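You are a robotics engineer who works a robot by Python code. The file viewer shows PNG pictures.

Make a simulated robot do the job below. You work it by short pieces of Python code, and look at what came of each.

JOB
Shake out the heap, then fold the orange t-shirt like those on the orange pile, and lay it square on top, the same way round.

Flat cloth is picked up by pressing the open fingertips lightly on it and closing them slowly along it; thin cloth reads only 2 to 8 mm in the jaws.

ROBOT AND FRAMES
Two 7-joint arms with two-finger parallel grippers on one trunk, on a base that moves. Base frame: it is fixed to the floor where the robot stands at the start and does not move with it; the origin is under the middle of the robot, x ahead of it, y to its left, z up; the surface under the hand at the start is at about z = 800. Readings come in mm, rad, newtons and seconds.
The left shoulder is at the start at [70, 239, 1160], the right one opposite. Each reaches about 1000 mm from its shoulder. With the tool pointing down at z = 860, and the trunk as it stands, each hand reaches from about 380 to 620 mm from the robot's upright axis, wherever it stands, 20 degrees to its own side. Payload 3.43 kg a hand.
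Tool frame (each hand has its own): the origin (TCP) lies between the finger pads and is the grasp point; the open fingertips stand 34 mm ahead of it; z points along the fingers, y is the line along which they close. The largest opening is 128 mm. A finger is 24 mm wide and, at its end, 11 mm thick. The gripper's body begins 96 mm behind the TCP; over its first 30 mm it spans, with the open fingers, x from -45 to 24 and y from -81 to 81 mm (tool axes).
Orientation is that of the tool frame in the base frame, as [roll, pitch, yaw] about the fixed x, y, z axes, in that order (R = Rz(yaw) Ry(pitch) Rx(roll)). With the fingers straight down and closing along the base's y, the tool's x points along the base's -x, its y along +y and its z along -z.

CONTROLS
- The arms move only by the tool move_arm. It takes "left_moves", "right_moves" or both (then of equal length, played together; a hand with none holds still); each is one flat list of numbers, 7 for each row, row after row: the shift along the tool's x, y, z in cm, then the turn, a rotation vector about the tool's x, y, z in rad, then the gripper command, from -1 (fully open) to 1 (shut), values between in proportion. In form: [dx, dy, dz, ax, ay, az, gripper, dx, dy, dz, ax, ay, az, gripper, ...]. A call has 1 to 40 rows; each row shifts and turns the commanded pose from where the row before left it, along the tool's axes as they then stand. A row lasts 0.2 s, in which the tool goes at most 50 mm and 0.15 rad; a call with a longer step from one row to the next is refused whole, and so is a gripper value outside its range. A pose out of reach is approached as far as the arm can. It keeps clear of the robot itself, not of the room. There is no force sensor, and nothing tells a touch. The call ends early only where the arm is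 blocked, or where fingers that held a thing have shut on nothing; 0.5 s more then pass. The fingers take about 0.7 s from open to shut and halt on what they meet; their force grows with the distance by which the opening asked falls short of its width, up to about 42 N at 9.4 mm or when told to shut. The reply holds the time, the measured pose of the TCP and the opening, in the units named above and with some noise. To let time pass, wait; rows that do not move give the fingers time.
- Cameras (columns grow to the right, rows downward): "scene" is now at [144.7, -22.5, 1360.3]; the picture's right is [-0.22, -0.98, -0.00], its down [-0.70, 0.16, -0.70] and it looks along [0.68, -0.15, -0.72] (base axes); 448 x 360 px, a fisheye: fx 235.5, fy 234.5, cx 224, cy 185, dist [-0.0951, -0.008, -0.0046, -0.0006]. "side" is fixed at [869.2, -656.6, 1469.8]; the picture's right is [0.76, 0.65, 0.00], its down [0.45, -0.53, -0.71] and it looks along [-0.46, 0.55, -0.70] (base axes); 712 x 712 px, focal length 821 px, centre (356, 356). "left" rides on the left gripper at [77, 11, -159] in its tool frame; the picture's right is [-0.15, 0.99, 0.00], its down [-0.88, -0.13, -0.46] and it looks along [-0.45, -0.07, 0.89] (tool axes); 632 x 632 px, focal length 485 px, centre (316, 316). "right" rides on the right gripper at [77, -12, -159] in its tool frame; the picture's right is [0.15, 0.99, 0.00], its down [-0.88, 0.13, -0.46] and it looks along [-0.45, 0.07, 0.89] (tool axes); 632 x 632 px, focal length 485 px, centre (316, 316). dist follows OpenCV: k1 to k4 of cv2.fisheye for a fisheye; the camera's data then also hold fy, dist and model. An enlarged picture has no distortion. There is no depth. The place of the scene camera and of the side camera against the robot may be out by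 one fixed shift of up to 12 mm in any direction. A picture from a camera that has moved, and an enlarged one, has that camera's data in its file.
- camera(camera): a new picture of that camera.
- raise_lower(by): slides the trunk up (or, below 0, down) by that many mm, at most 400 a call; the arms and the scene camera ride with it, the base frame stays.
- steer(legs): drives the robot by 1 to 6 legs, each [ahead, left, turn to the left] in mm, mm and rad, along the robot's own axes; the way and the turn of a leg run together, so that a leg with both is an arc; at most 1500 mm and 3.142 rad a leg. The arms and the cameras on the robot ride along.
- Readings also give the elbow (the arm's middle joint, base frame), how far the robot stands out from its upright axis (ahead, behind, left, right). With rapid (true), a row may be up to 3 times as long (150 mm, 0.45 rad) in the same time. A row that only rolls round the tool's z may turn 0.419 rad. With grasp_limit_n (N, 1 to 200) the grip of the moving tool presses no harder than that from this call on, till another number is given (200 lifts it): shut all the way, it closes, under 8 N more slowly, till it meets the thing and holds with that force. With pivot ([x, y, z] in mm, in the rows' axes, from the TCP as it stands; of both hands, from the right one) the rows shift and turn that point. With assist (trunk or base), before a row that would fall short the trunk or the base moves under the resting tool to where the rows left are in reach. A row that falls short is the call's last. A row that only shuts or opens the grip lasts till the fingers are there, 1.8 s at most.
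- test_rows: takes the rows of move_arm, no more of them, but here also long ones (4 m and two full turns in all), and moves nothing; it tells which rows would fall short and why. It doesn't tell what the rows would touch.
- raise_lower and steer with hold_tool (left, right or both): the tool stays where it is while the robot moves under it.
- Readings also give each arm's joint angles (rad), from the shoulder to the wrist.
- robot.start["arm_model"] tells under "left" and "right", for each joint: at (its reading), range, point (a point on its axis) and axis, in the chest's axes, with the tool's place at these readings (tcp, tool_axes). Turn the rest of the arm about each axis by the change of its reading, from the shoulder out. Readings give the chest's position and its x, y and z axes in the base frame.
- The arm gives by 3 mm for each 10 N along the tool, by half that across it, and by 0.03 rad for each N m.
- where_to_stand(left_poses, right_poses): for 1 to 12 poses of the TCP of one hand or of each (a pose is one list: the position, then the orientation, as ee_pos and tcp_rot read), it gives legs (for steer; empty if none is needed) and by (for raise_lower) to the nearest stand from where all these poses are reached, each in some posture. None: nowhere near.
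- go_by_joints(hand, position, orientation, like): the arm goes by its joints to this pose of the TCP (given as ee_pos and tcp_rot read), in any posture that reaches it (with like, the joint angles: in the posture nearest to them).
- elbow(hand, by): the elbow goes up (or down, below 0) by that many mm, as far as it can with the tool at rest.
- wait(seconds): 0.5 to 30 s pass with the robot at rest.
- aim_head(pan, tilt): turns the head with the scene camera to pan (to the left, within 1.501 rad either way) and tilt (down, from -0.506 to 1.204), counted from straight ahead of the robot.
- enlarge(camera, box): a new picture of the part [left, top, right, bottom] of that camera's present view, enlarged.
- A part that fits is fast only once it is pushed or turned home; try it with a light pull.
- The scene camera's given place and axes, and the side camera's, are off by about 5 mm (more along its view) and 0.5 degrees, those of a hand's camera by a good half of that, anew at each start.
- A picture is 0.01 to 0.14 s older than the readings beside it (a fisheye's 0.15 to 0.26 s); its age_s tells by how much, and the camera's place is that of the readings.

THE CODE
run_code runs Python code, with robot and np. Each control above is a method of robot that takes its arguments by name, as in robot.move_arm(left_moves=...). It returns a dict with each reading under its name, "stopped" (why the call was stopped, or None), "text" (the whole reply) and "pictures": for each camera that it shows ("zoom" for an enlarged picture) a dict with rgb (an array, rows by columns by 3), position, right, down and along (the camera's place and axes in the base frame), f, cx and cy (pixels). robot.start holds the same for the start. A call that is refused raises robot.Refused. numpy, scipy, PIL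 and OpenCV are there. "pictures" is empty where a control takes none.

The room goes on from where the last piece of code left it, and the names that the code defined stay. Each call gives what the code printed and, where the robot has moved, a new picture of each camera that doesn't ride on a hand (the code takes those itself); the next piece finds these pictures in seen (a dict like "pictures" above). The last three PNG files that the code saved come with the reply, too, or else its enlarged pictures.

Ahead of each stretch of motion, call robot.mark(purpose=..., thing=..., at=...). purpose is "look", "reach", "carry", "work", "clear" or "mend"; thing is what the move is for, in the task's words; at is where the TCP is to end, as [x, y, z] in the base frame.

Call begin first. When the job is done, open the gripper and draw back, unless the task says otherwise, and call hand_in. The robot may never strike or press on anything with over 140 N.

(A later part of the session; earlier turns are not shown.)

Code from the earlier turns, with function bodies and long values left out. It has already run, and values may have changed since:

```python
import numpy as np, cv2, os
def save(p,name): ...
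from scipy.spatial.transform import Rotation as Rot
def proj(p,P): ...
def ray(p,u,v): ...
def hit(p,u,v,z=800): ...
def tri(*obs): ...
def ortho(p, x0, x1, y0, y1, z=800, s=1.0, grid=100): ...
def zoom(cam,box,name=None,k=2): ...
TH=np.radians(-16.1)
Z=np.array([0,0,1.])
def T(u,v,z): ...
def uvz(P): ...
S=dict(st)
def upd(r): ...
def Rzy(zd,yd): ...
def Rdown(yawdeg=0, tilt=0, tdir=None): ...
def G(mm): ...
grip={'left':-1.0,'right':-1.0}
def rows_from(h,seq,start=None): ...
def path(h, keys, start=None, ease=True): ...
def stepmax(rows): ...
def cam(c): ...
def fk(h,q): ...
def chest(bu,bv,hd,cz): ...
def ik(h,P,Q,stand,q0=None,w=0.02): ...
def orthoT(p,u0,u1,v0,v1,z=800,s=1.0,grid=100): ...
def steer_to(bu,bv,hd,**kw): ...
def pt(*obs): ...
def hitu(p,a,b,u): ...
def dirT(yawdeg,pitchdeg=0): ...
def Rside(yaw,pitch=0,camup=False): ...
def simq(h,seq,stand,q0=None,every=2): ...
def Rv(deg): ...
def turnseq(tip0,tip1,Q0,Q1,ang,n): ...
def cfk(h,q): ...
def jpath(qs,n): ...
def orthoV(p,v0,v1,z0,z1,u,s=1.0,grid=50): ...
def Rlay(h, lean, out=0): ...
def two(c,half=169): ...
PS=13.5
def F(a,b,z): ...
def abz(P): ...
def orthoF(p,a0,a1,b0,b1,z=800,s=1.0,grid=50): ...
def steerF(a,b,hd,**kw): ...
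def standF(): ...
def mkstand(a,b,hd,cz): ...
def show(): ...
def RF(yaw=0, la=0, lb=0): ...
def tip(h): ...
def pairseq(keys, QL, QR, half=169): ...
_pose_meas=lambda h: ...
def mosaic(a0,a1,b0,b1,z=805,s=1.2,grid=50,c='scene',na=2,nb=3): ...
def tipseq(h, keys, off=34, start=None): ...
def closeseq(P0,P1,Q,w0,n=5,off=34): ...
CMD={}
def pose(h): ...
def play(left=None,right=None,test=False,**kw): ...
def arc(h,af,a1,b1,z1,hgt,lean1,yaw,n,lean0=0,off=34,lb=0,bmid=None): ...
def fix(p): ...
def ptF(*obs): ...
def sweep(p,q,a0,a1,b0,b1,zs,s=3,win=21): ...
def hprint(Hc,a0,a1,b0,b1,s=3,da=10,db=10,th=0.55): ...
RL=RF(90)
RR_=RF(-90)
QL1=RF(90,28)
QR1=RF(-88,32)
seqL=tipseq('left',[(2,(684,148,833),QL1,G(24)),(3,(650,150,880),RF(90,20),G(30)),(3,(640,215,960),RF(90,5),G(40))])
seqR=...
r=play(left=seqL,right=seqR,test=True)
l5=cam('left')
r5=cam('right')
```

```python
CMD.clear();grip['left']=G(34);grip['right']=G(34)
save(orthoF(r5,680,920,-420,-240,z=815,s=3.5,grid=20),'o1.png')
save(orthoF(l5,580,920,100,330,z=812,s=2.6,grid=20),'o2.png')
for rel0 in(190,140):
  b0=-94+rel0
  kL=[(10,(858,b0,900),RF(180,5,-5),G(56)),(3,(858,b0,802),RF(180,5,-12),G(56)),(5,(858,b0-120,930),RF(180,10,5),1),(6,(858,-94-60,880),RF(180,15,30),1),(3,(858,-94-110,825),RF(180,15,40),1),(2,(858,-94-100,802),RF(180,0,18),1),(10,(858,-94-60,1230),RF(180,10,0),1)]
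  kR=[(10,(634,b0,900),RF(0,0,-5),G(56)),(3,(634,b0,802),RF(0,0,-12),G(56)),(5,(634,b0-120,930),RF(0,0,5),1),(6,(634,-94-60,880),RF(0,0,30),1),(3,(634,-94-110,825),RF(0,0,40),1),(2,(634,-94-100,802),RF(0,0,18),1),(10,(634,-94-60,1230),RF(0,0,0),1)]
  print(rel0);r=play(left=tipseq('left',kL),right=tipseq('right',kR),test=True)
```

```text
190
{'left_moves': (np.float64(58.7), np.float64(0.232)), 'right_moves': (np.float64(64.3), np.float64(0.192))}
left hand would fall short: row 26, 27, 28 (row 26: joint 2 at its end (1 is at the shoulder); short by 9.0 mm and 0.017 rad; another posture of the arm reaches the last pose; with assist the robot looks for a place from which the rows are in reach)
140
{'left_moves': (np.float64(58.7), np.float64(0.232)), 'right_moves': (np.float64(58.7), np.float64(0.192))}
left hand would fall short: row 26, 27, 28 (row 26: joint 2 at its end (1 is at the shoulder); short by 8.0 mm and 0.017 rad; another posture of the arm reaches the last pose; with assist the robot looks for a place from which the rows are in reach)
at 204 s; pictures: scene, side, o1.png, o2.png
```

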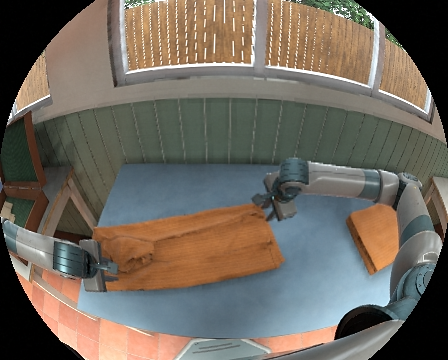

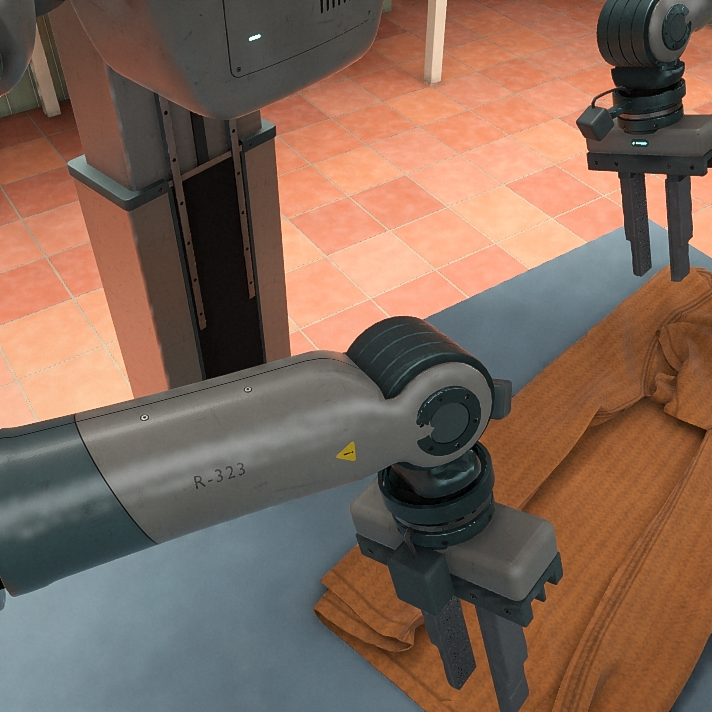

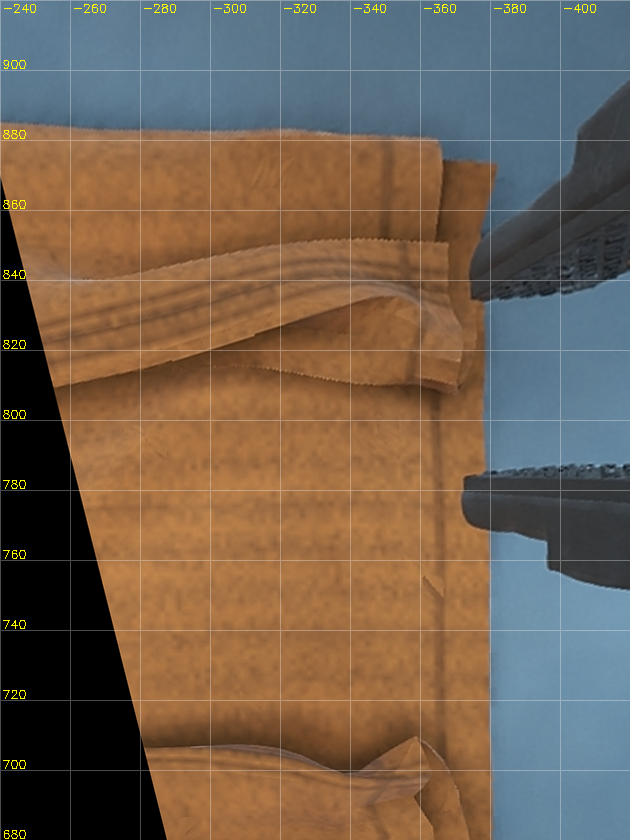

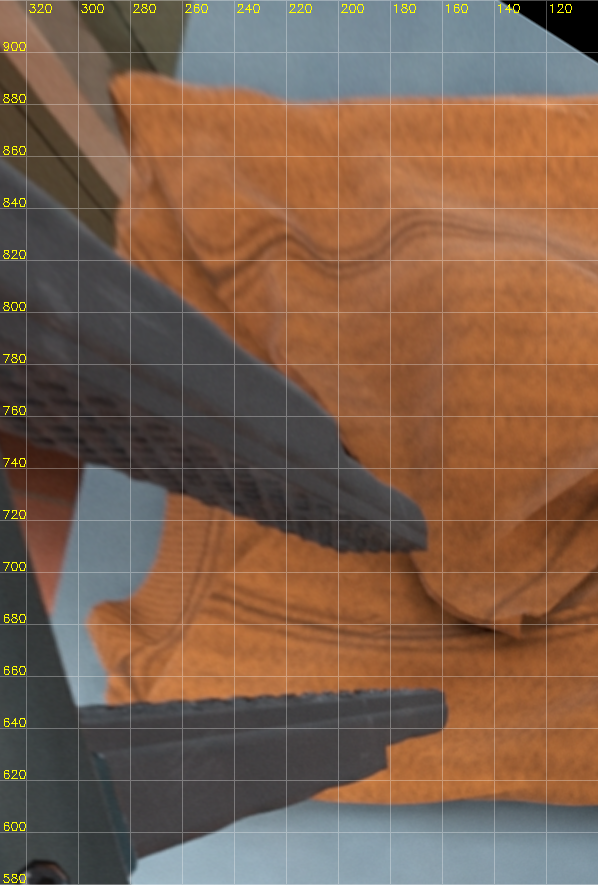

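```python
def to_stand(P,Q,a,b,hd):
    # pose now that becomes (P,Q) once the base stands at a,b,hd
    x,y,h=S['robot x, y, heading'];h1=TH+np.radians(PS+hd);Rr=Rot.from_euler('z',h-h1).as_matrix()
    return Rr@(P-F(a,b,0))+np.array([x,y,0]),Rr@Q
QLs=RF(180,0,-10);QRs=RF(0,0,-10)
PL,QLn=to_stand(F(858,262,895),QLs,217,170,-15);PR,QRn=to_stand(F(634,262,895),QRs,217,170,-15)
Qb=RF(-85,10)
kR=[(3,(850,-347,850),Qb,G(3)),(2,(866,-345,819),Qb,1),(4,(790,-345,815),Qb,1),(3,(740,-300,880),RF(-75,5),G(20)),(12,tuple(abz(PR)),QRn,G(56))]
kL=[(5,(730,170,915),RF(105,10),G(40)),(19,tuple(abz(PL)),QLn,G(56))]
seqL=tipseq('left',kL);seqR=tipseq('right',kR)
r=play(left=seqL,right=seqR,test=True)
if 'every row is in reach' in r['text']:
    robot.mark(purpose='work',thing='smooth the far hem corner',at=[float(x) for x in F(785,-345,849)])
    play(left=seqL[:12],right=seqR[:12])
    robot.mark(purpose='reach',thing='shoulders of the orange t-shirt',at=[float(x) for x in F(634,265,836)])
    play(left=seqL[12:],right=seqR[12:]);show()
    save(mosaic(560,1000,-430,100,z=812,s=1.6,nb=2),'o1.png')
```

```text
{'left_moves': (np.float64(23.4), np.float64(0.084)), 'right_moves': (np.float64(45.0), np.float64(0.133))}
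every row is in reach
left err [ 0.5  0.2 -0.1] 0.002
right err [0.1 0.4 0.3] 0.005
left err [-0.2  1.  -0.6] 0.005
right err [1.1 0.8 1.5] 0.006
left abz [808.7 170.4 928.5] z [ 0.05 -0.17 -0.98] x [0.96 0.26 0.  ] open 55.5 elbow [ 581.  455. 1256.] q [ 1.48  0.88 -1.79  1.82 -1.64  1.14  1.21]
right abz [592.7 111.  928.5] z [ 0.05 -0.17 -0.98] x [-0.96 -0.26 -0.  ] open 55.8 elbow [ 673. -176. 1180.] q [ 1.3  -0.3  -1.68  1.62  1.34 -1.72  1.68]
base ab [216. -94.] head 0.4 chest z 1288.3 t 211.3 stopped None
at 211 s; pictures: scene, side, o1.png
```

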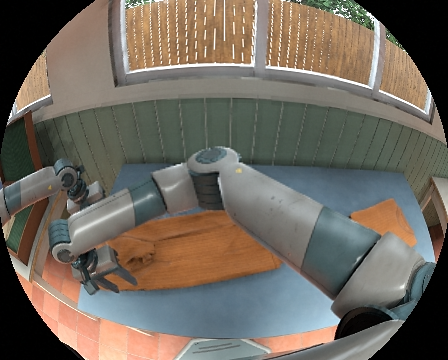

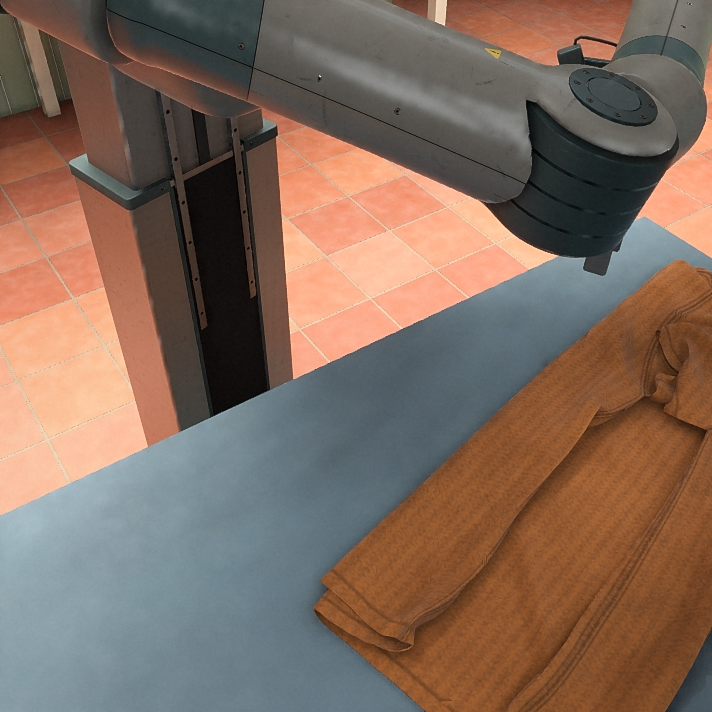

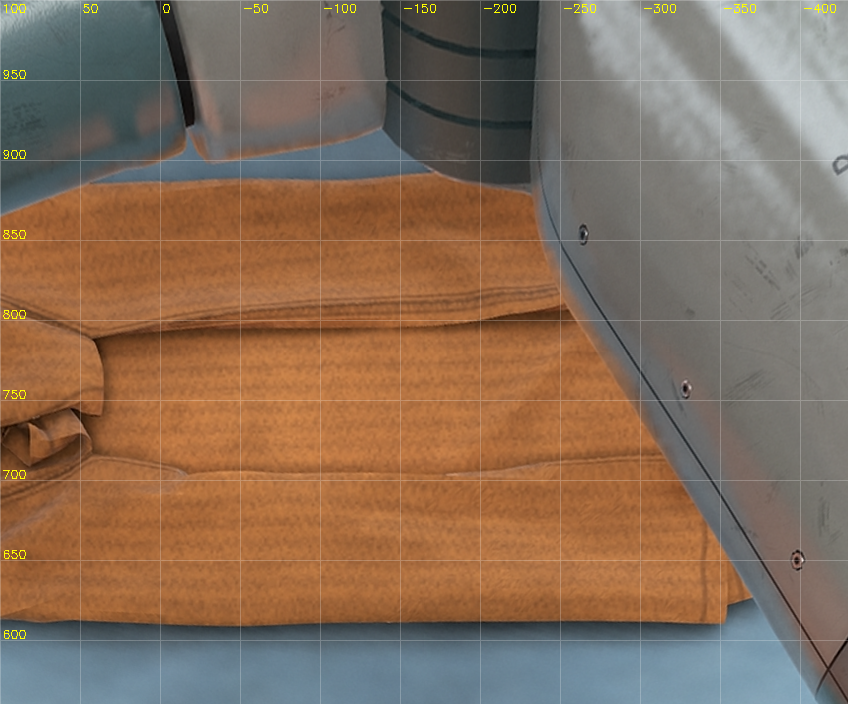

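```python
r=steerF(217,170,-15);CMD.clear();show()
l6=cam('left');r6=cam('right')
save(np.hstack([l6['rgb'],r6['rgb']]),'l.png')
save(np.hstack([orthoF(l6,760,940,170,350,z=810,s=3,grid=20),orthoF(r6,560,740,170,350,z=810,s=3,grid=20)]),'o1.png')
save(mosaic(560,1000,-430,370,z=812,s=1.4),'o2.png')
```

```text
left abz [858.1 268.2 929. ] z [ 0.   -0.17 -0.99] x [1. 0. 0.] open 55.5 elbow [ 714.  603. 1256.] q [ 1.48  0.88 -1.79  1.82 -1.65  1.14  1.22]
right abz [635.4 267.4 930.2] z [-0.01 -0.17 -0.99] x [-1.  0.  0.] open 55.8 elbow [ 636.  -29. 1180.] q [ 1.3  -0.3  -1.68  1.62  1.33 -1.72  1.68]
base ab [217. 169.] head -15.0 chest z 1288.4 t 213.4 stopped None
at 213 s; pictures: scene, side, l.png, o1.png, o2.png
```

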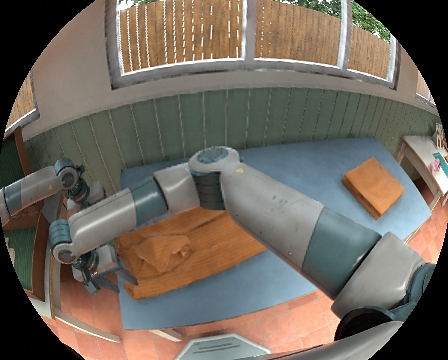

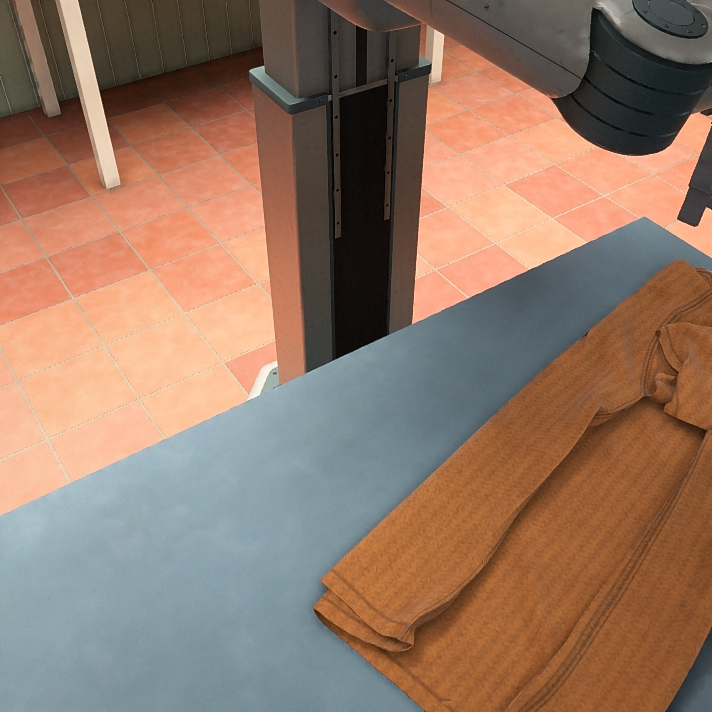

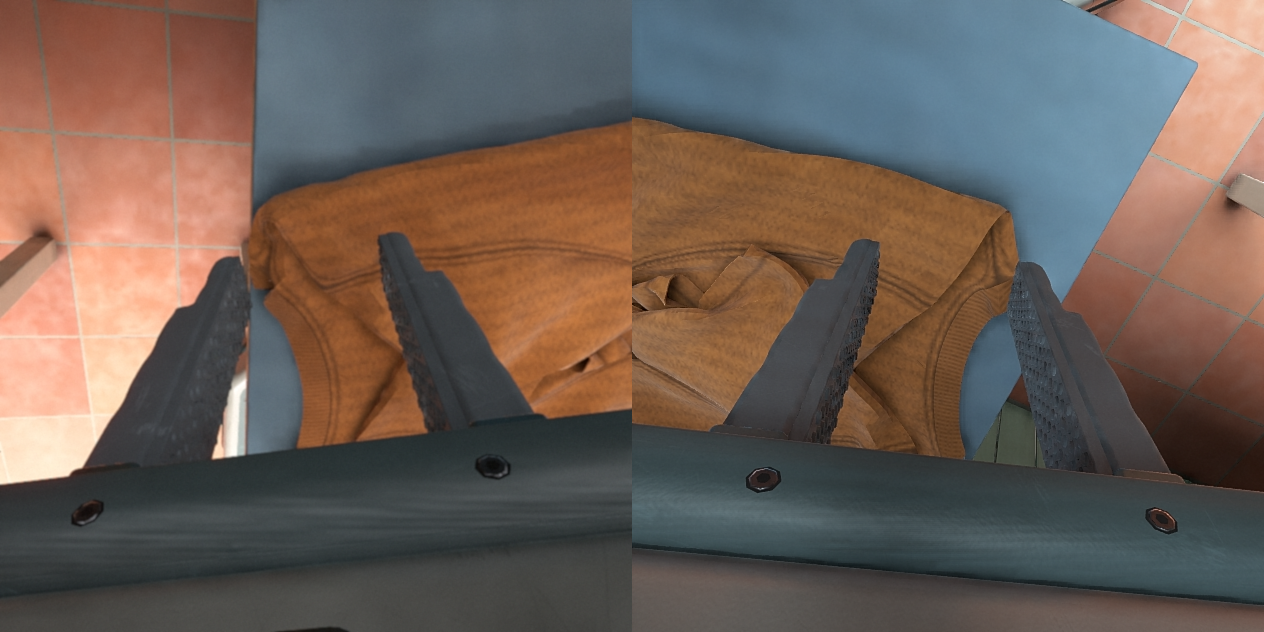

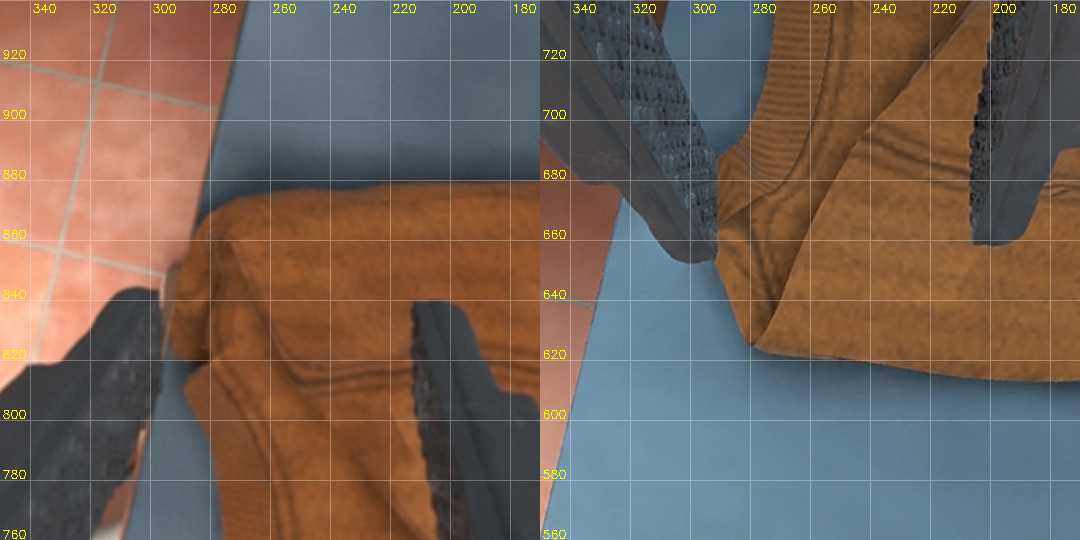

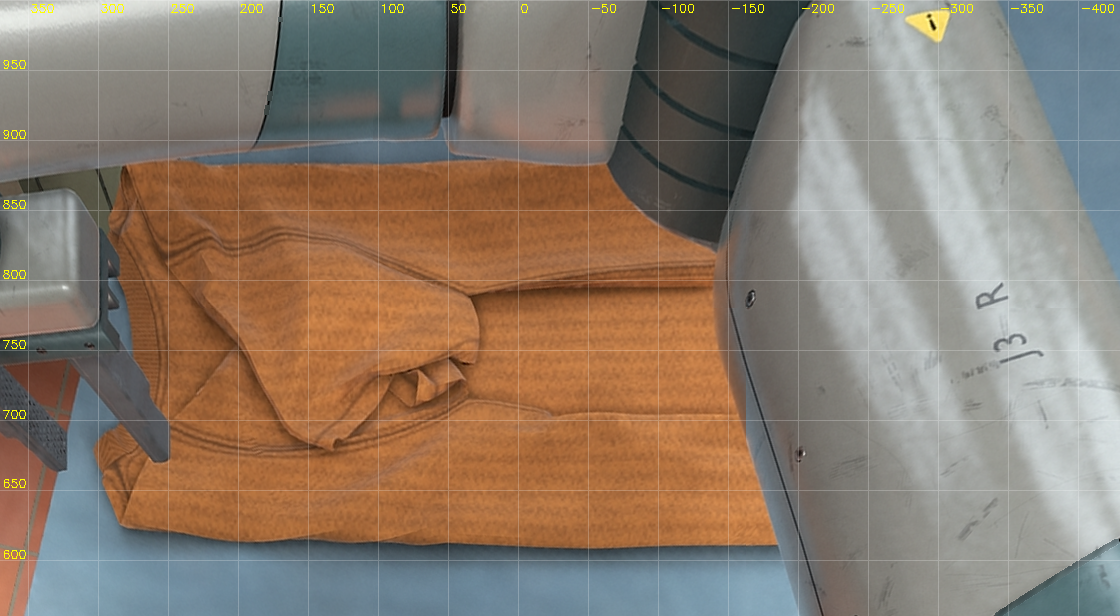

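```python
def scoop(a,b_in,dirb,yaw,w0,dz,n=6,wend=6,zt=800.8,slide=4,la=0,phimax=45):
    # inner fingertip at b_in, dz above the table; outer fingertip on the table on the side -dirb. fingers lean toward dirb
    out=[]
    for i in range(n+1):
        s=i/n;w=w0+(wend-w0)*s;ph=min(np.arcsin(min(dz/(11+w),0.95)),np.radians(phimax))
        bi=b_in-dirb*slide*s
        zc=zt+(11+w/2)*np.sin(ph);bc=bi-dirb*w/2*np.cos(ph)
        Q=RF(yaw,la,dirb*np.degrees(ph));out.append((F(a,bc,zc)-34*Q[:,2],Q,G(w)))
    e=out[-1];return out+[(e[0],e[1],1.0)]*2
def pre(h,sq,n=5,up=25):
    P,Q,g=sq[0]
    return path(h,[(n-2,P+up*Z,Q,g),(2,P,Q,g)])+sq[1:]
seqL=pre('left',scoop(853,246,-1,180,54,6.5),6);seqR=pre('right',scoop(642,246,-1,0,54,6.5),6)
r=play(left=seqL,right=seqR,test=True)
if 'every row is in reach' in r['text']:
    play(left=seqL,right=seqR);show()
    l6=cam('left');r6=cam('right')
    save(np.hstack([l6['rgb'],r6['rgb']]),'l.png')
```

```text
{'left_moves': (np.float64(18.9), np.float64(0.129)), 'right_moves': (np.float64(19.3), np.float64(0.129))}
right hand would fall short: row 12 (row 12: the arm would meet the robot's body; short by 1.0 mm and 0.07 rad; no clear posture reaches the last pose from here; it does with the base 71.0 mm ahead and 71.0 to the left; it does with the tool turned by [0.192, 0.157, -0.07] rad about the base axes; with assist the robot looks for a place from which the rows are in reach)
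at 213 s; pictures: scene, side
```

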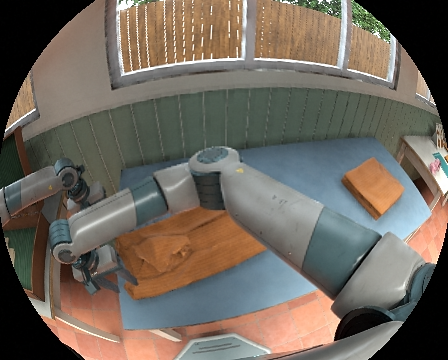

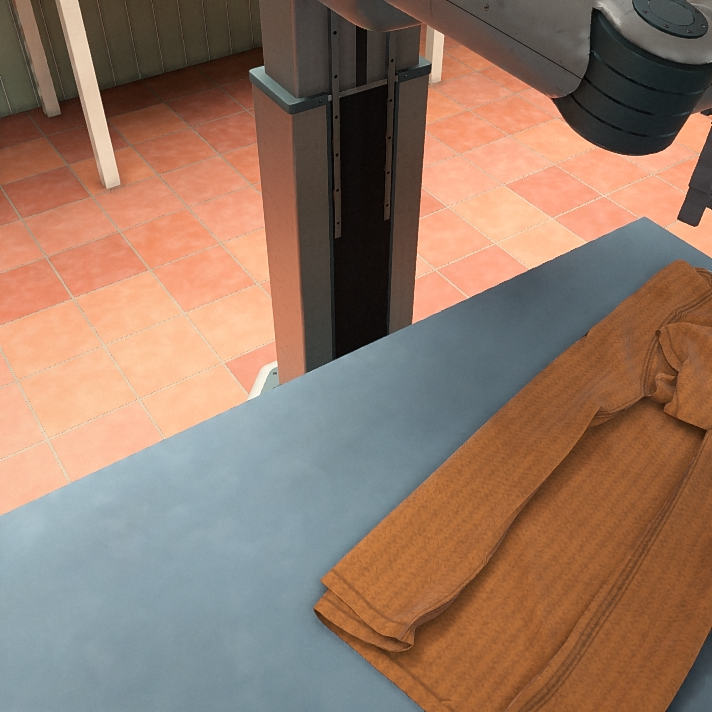

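```python
seqL=pre('left',scoop(853,246,-1,180,54,6.5,phimax=14,zt=801.3),6);seqR=pre('right',scoop(642,246,-1,0,54,6.5,phimax=14,zt=801.3),6)
r=play(left=seqL,right=seqR,test=True)
if 'every row is in reach' in r['text']:
    play(left=seqL,right=seqR);show()
    l6=cam('left');r6=cam('right')
    save(np.hstack([l6['rgb'],r6['rgb']]),'l.png')
```

```text
{'left_moves': (np.float64(18.8), np.float64(0.046)), 'right_moves': (np.float64(19.1), np.float64(0.046))}
every row is in reach
STOP clock: 216.8
left_ee_pos: [864.9, 224.4, 838.7]
left_tcp_rot: [2.894, 0.0, -0.045]
left_opening: 6.6
left_joint angles: [1.319, 0.853, -1.812, 1.728, -1.714, 0.949, 1.155]
left_elbow: [736.0, 564.0, 1206.0]
right_ee_pos: [653.8, 233.8, 838.3]
right_tcp_rot: [-2.895, 0.003, 3.093]
right_opening: 7.0
right_joint angles: [1.19, -0.332, -1.834, 1.459, 1.227, -1.653, 1.611]
right_elbow: [618.0, -40.0, 1135.0]
left joints allow a turn about the tool's z of: [4.014, -1.92]
right joints allow a turn about the tool's z of: [1.571, -4.538]
trunk travel left (down, up): [-770.0, 170.0]
robot x, y, heading: [224.8, 158.7, -0.307]
stands out: [680.0, 300.0, 620.0, 310.0]
chest position: [231.1, 159.0, 1289.2]
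chest axes: [[0.9533, -0.3019, -0.0037], [0.3018, 0.9534, -0.0023], [0.0042, 0.0011, 1.0]]
head pan, tilt: [-0.218, 0.794]
stopped in row 12 (left hand): the held thing left the tool; the commanded pose is now the measured one
left err [0.8 2.3 1. ] 0.003
right err [0.5 2.1 0.6] 0.005
left abz [853.8 263.4 838.7] z [ 0.   -0.25 -0.97] x [1. 0. 0.] open 6.6 elbow [ 710.  597. 1206.] q [ 1.32  0.85 -1.81  1.73 -1.71  0.95  1.16]
right abz [642.5 263.2 838.3] z [ 0.   -0.24 -0.97] x [-1.  0. -0.] open 7.0 elbow [ 619.  -12. 1135.] q [ 1.19 -0.33 -1.83  1.46  1.23 -1.65  1.61]
base ab [217. 169.] head -15.0 chest z 1289.2 t 216.8 stopped stopped in row 12 (left hand): the held thing left the tool; the commanded pose is now the measured one
at 217 s; pictures: scene, side, l.png
```

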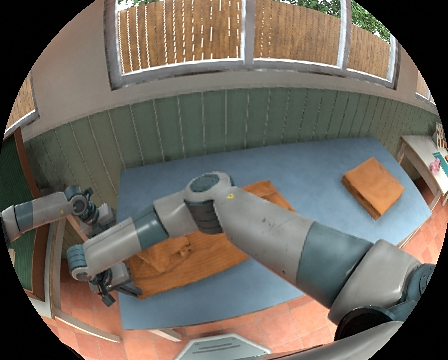

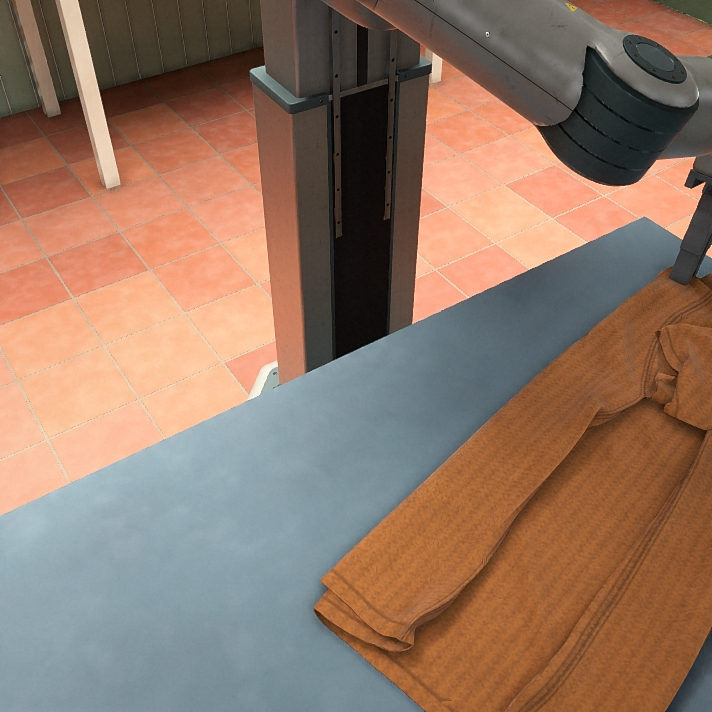

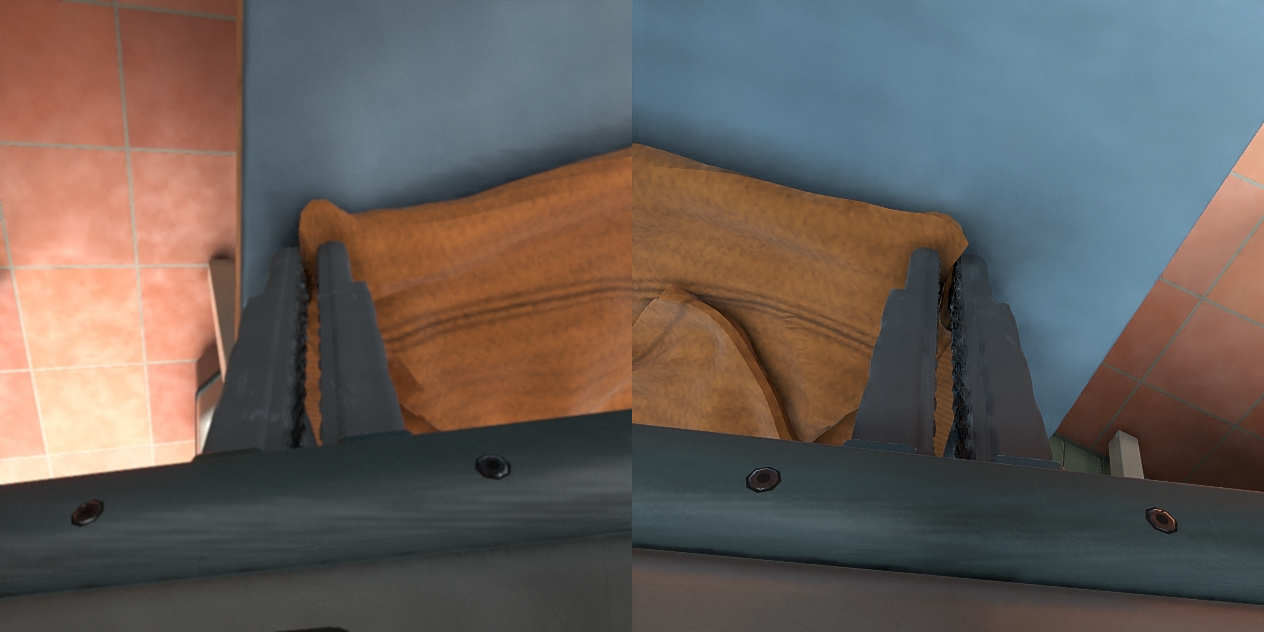

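```python
CMD.clear()
pL,QL_=pose('left');pR,QR_=pose('right')
play(left=[(pL,QL_,1.0)]*2,right=[(pR,QR_,1.0)]*2);print(S['left_opening'],S['right_opening'])
if min(S['left_opening'],S['right_opening'])>2.5:
    robot.mark(purpose='work',thing='fold the orange t-shirt in half',at=[float(x) for x in F(642,-385,856)])
    kL=[(3,(853,245,850),RF(180,0,-8),1),(7,(853,130,942),RF(180,5,12),1)]
    kR=[(3,(642,245,850),RF(0,0,-8),1),(7,(642,130,942),RF(0,0,12),1)]
    seqL=tipseq('left',kL);seqR=tipseq('right',kR)
    r=play(left=seqL,right=seqR,test=True)
    if 'every row is in reach' in r['text']:
        play(left=seqL,right=seqR);show()
        l6=cam('left');r6=cam('right')
        save(np.hstack([l6['rgb'],r6['rgb']]),'l.png')
```

```text
left err [-0.3 -0.1  0.6] 0.002
right err [0.3 0.  0.6] 0.001
4.2 3.4
{'left_moves': (np.float64(27.6), np.float64(0.051)), 'right_moves': (np.float64(27.6), np.float64(0.05))}
every row is in reach
left err [-0.4 -0.1 -0.2] 0.006
right err [-0.4 -0.5 -0.8] 0.005
left abz [850.  123.  975.1] z [ 0.09  0.21 -0.97] x [ 1.   -0.02  0.09] open 4.0 elbow [ 777.  398. 1295.] q [ 1.61  0.37 -1.85  1.65 -1.66  1.51  1.54]
right abz [642.  122.9 975.3] z [ 0.    0.21 -0.98] x [-1. -0. -0.] open 3.4 elbow [ 597. -260. 1174.] q [ 1.29  0.25 -1.51  2.09  1.32 -1.49  1.56]
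base ab [217. 169.] head -15.0 chest z 1289.3 t 220.2 stopped None
at 220 s; pictures: scene, side, l.png
```

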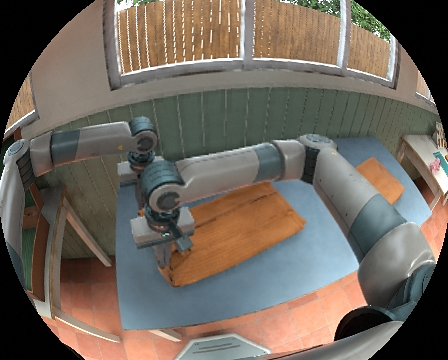

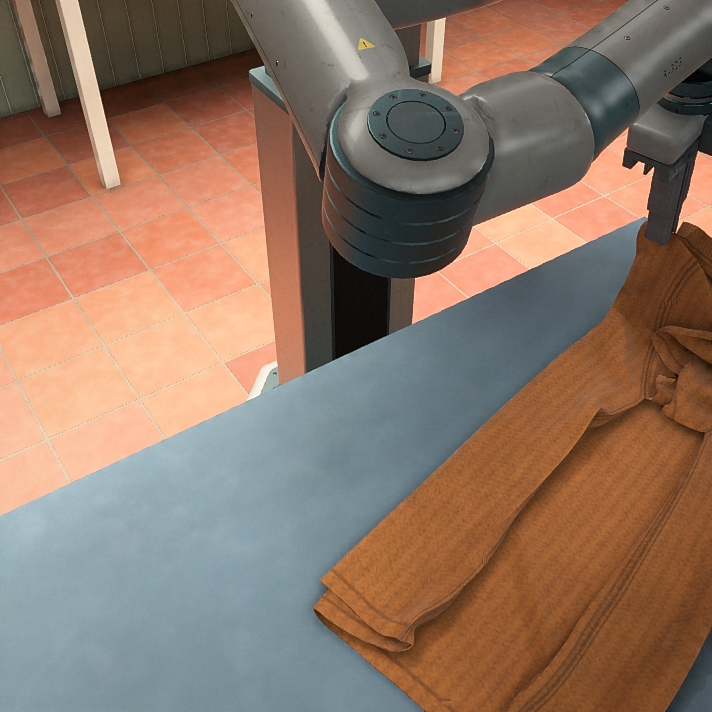

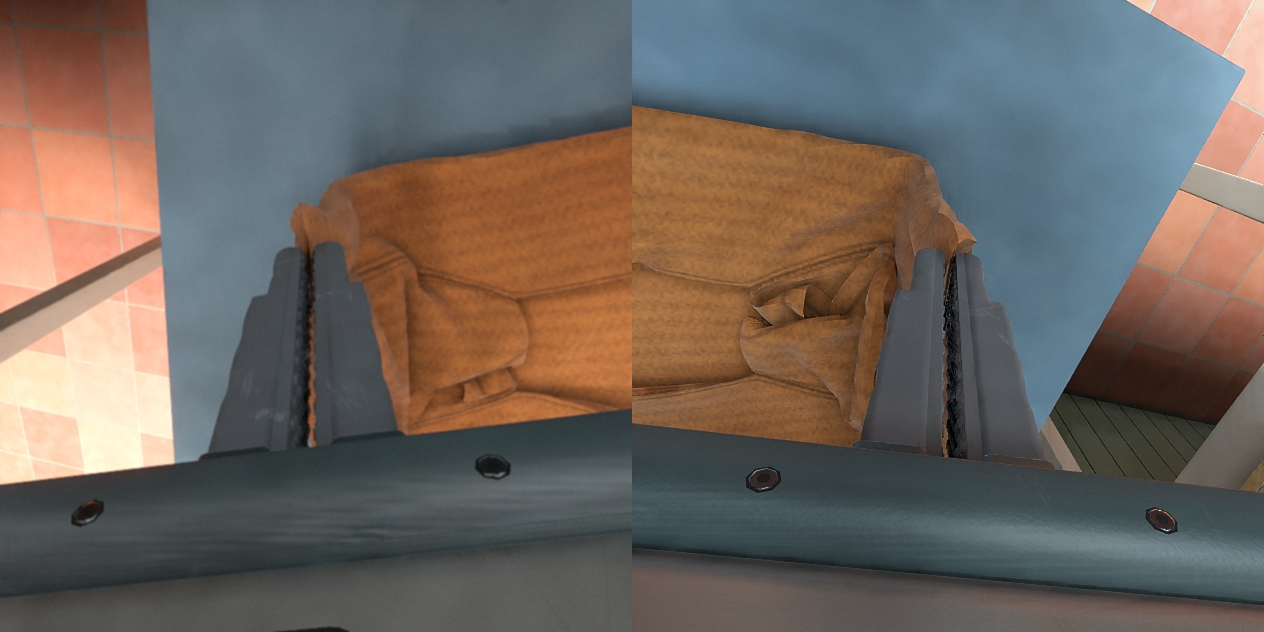

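```python
seqL=tipseq('left',[(4,(853,118,1020),RF(180,5,15),1)]);seqR=tipseq('right',[(4,(642,118,1020),RF(0,0,15),1)])
r=play(left=seqL,right=seqR,test=True)
play(left=seqL,right=seqR)
r=steerF(217,-165,-15);CMD.clear();show()
l6=cam('left');r6=cam('right')
save(np.hstack([l6['rgb'],r6['rgb']]),'l.png')
```

```text
{'left_moves': (np.float64(24.6), np.float64(0.013)), 'right_moves': (np.float64(24.6), np.float64(0.013))}
every row is in reach
left err [-0.5 -1.3 -0.5] 0.004
right err [ 0.3 -1.1 -0.4] 0.003
left abz [ 849.3 -226.2 1052.5] z [ 0.09  0.26 -0.96] x [ 1.   -0.02  0.09] open 4.0 elbow [ 774.   41. 1340.] q [ 1.71  0.33 -1.79  1.62 -1.55  1.64  1.52]
right abz [ 641.4 -225.9 1052.3] z [ 0.    0.25 -0.97] x [-1.  0. -0.] open 3.4 elbow [ 599. -616. 1217.] q [ 1.38  0.3  -1.38  2.14  1.48 -1.52  1.55]
base ab [ 217. -171.] head -15.0 chest z 1289.4 t 224.6 stopped None
at 225 s; pictures: scene, side, l.png
```

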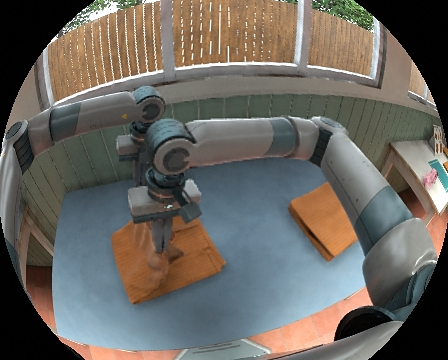

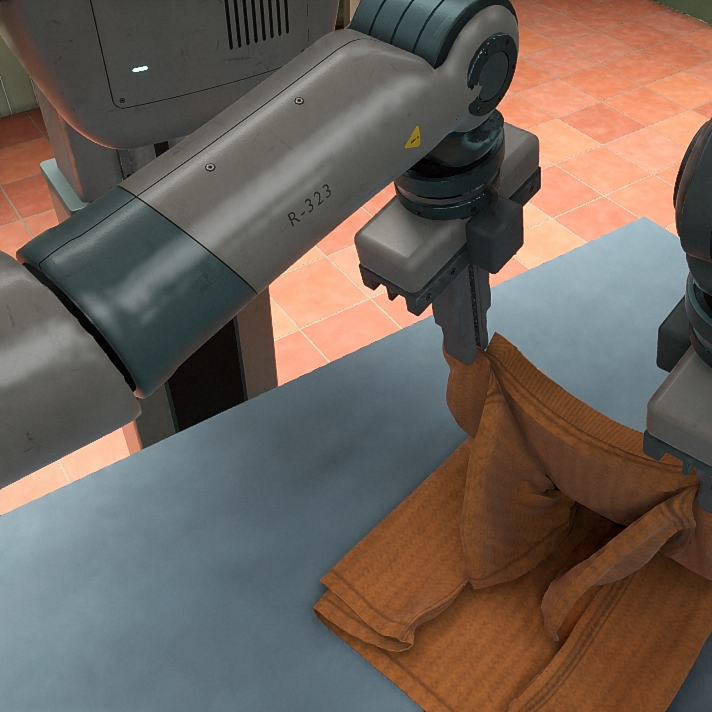

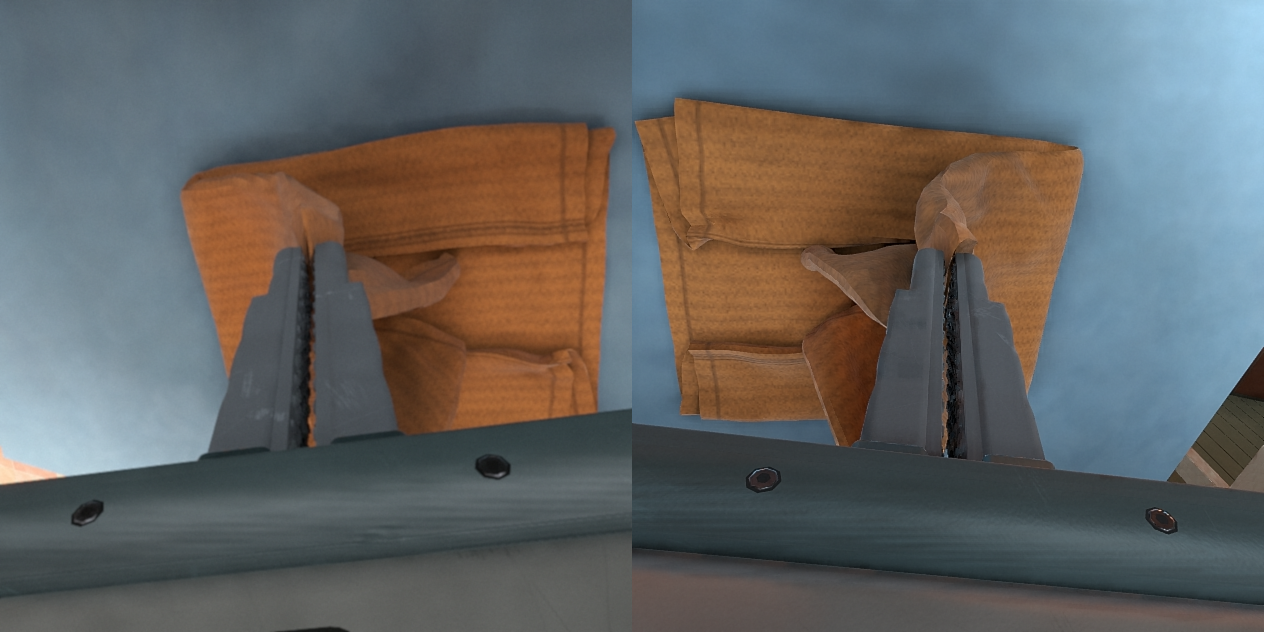

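```python
sd7=cam('side')
z1=zoom('side',[400,320,712,680],'z1.png',k=1.3)
z2=zoom('scene',[100,200,240,320],'z2.png',k=2)
z3=zoom('right',[100,180,340,460],'z3.png',k=1.3)
print('near tip');ptF((sd7,470,585),(r6,178,258))
print('far tip');ptF((sd7,555,640),(l6,452,256))
print('fold', abz(hit(r6,1082-632,148,815)).round(0),abz(hit(l6,183,190,815)).round(0),'hem',abz(hit(r6,4,122,803)).round(0),abz(hit(l6,614,129,803)).round(0))
```

```text
near tip
abz [ 717. -274.  821.] [0.2 0.2]
far tip
abz [ 800. -270.  829.] [1. 1.]
fold [608. -52. 815.] [872. -40. 815.] hem [ 629. -390.  803.] [ 876. -381.  803.]
at 225 s; pictures: z1.png, z2.png, z3.png
```

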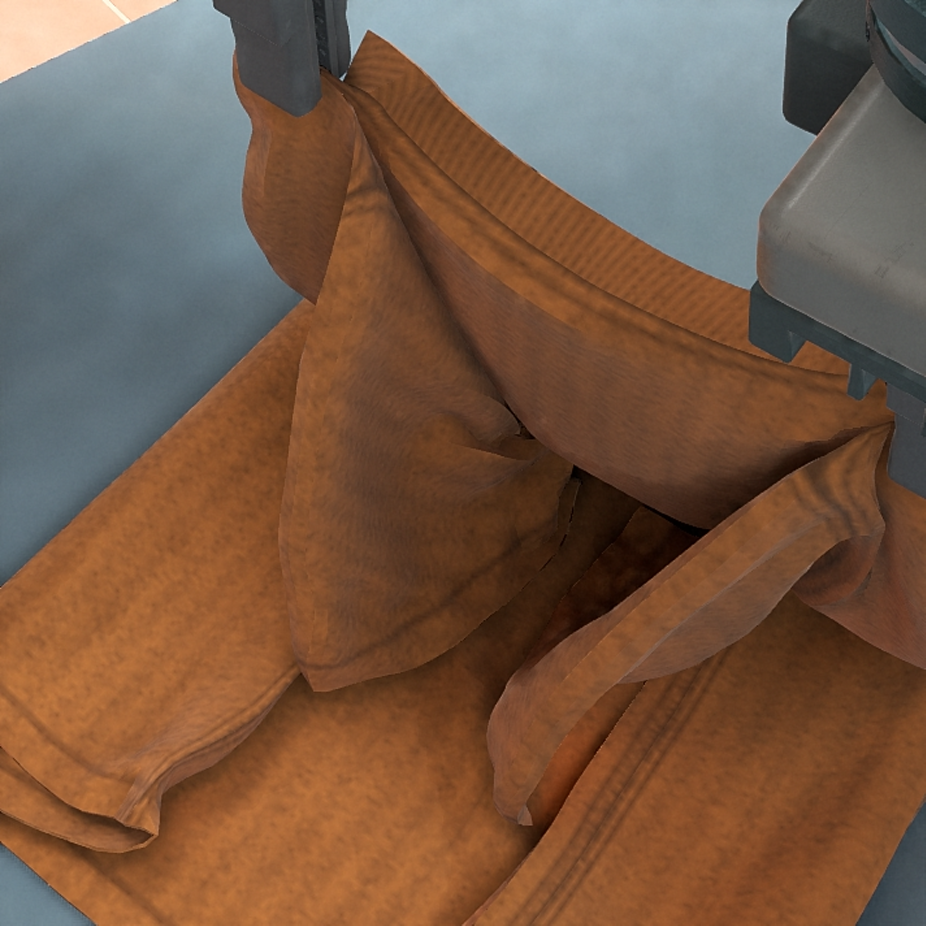

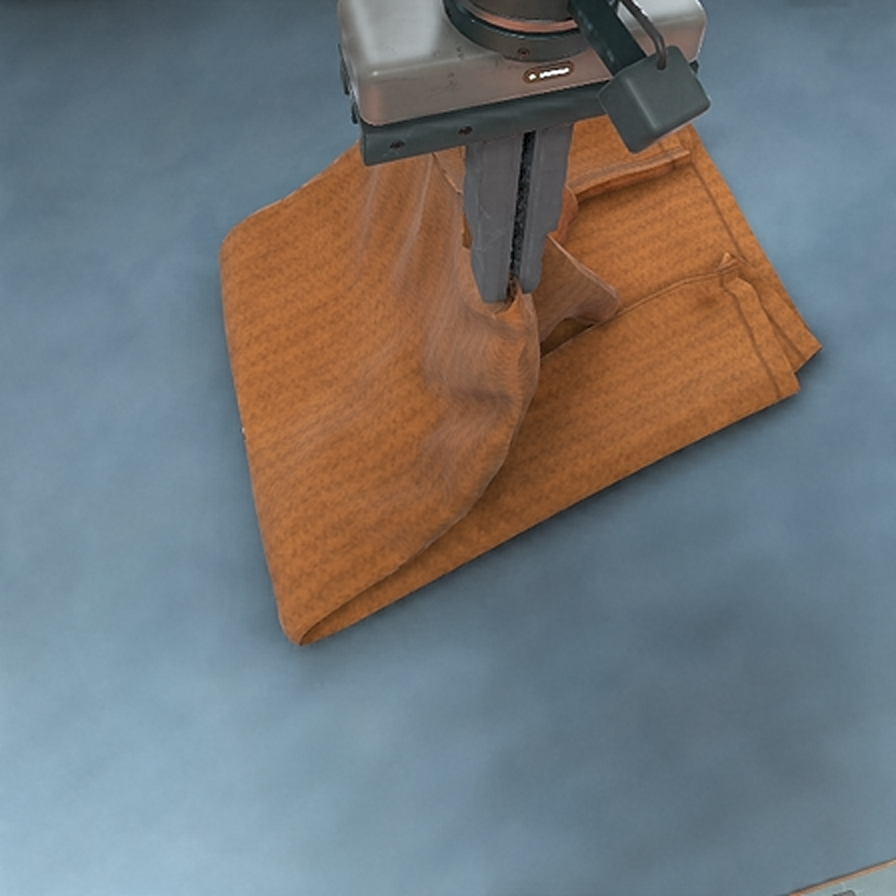

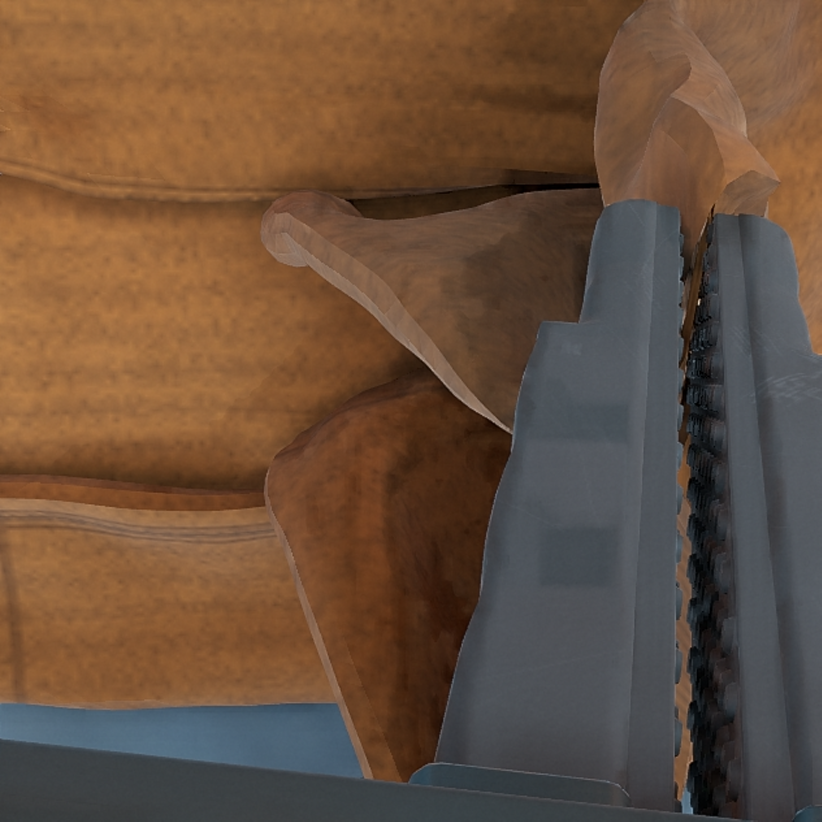

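```python
kL=[(5,(853,-275,955),RF(180,8,22),1),(5,(853,-330,880),RF(180,10,30),1),(5,(853,-360,842),RF(180,10,34),1)]
kR=[(5,(642,-255,995),RF(0,0,22),1),(5,(642,-312,930),RF(0,0,32),1),(5,(642,-362,845),RF(0,0,38),1)]
seqL=tipseq('left',kL);seqR=tipseq('right',kR)
r=play(left=seqL,right=seqR,test=True)
if 'every row is in reach' in r['text']:
    play(left=seqL[:8],right=seqR[:8]);zoom('side',[300,330,712,712],'z1.png',k=1)
    play(left=seqL[8:],right=seqR[8:]);show()
    l6=cam('left');r6=cam('right')
    save(np.hstack([l6['rgb'],r6['rgb']]),'l.png')
    save(mosaic(560,960,-460,20,z=820,s=2,nb=2),'o1.png')
```

```text
{'left_moves': (np.float64(21.3), np.float64(0.029)), 'right_moves': (np.float64(24.5), np.float64(0.035))}
every row is in reach
left err [-0.4 -1.8 -0.7] 0.005
right err [-0.4 -1.7 -0.7] 0.002
left err [ 0.5 -1.1 -0.7] 0.007
right err [-0.  -1.4 -0.3] 0.003
left abz [ 847.1 -378.7  869.8] z [ 0.17  0.55 -0.82] x [ 0.98 -0.1   0.14] open 4.0 elbow [ 668. -224. 1188.] q [ 1.34 -0.35 -2.04  0.61 -1.73  1.69  1.23]
right abz [ 642.  -382.9  871.8] z [-0.    0.62 -0.79] x [-1. -0.  0.] open 3.4 elbow [ 397. -761. 1095.] q [ 0.89  0.8  -1.32  1.96  1.53 -1.04  0.71]
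base ab [ 217. -171.] head -15.0 chest z 1289.3 t 231.0 stopped None
at 231 s; pictures: scene, side, z1.png, l.png, o1.png
```

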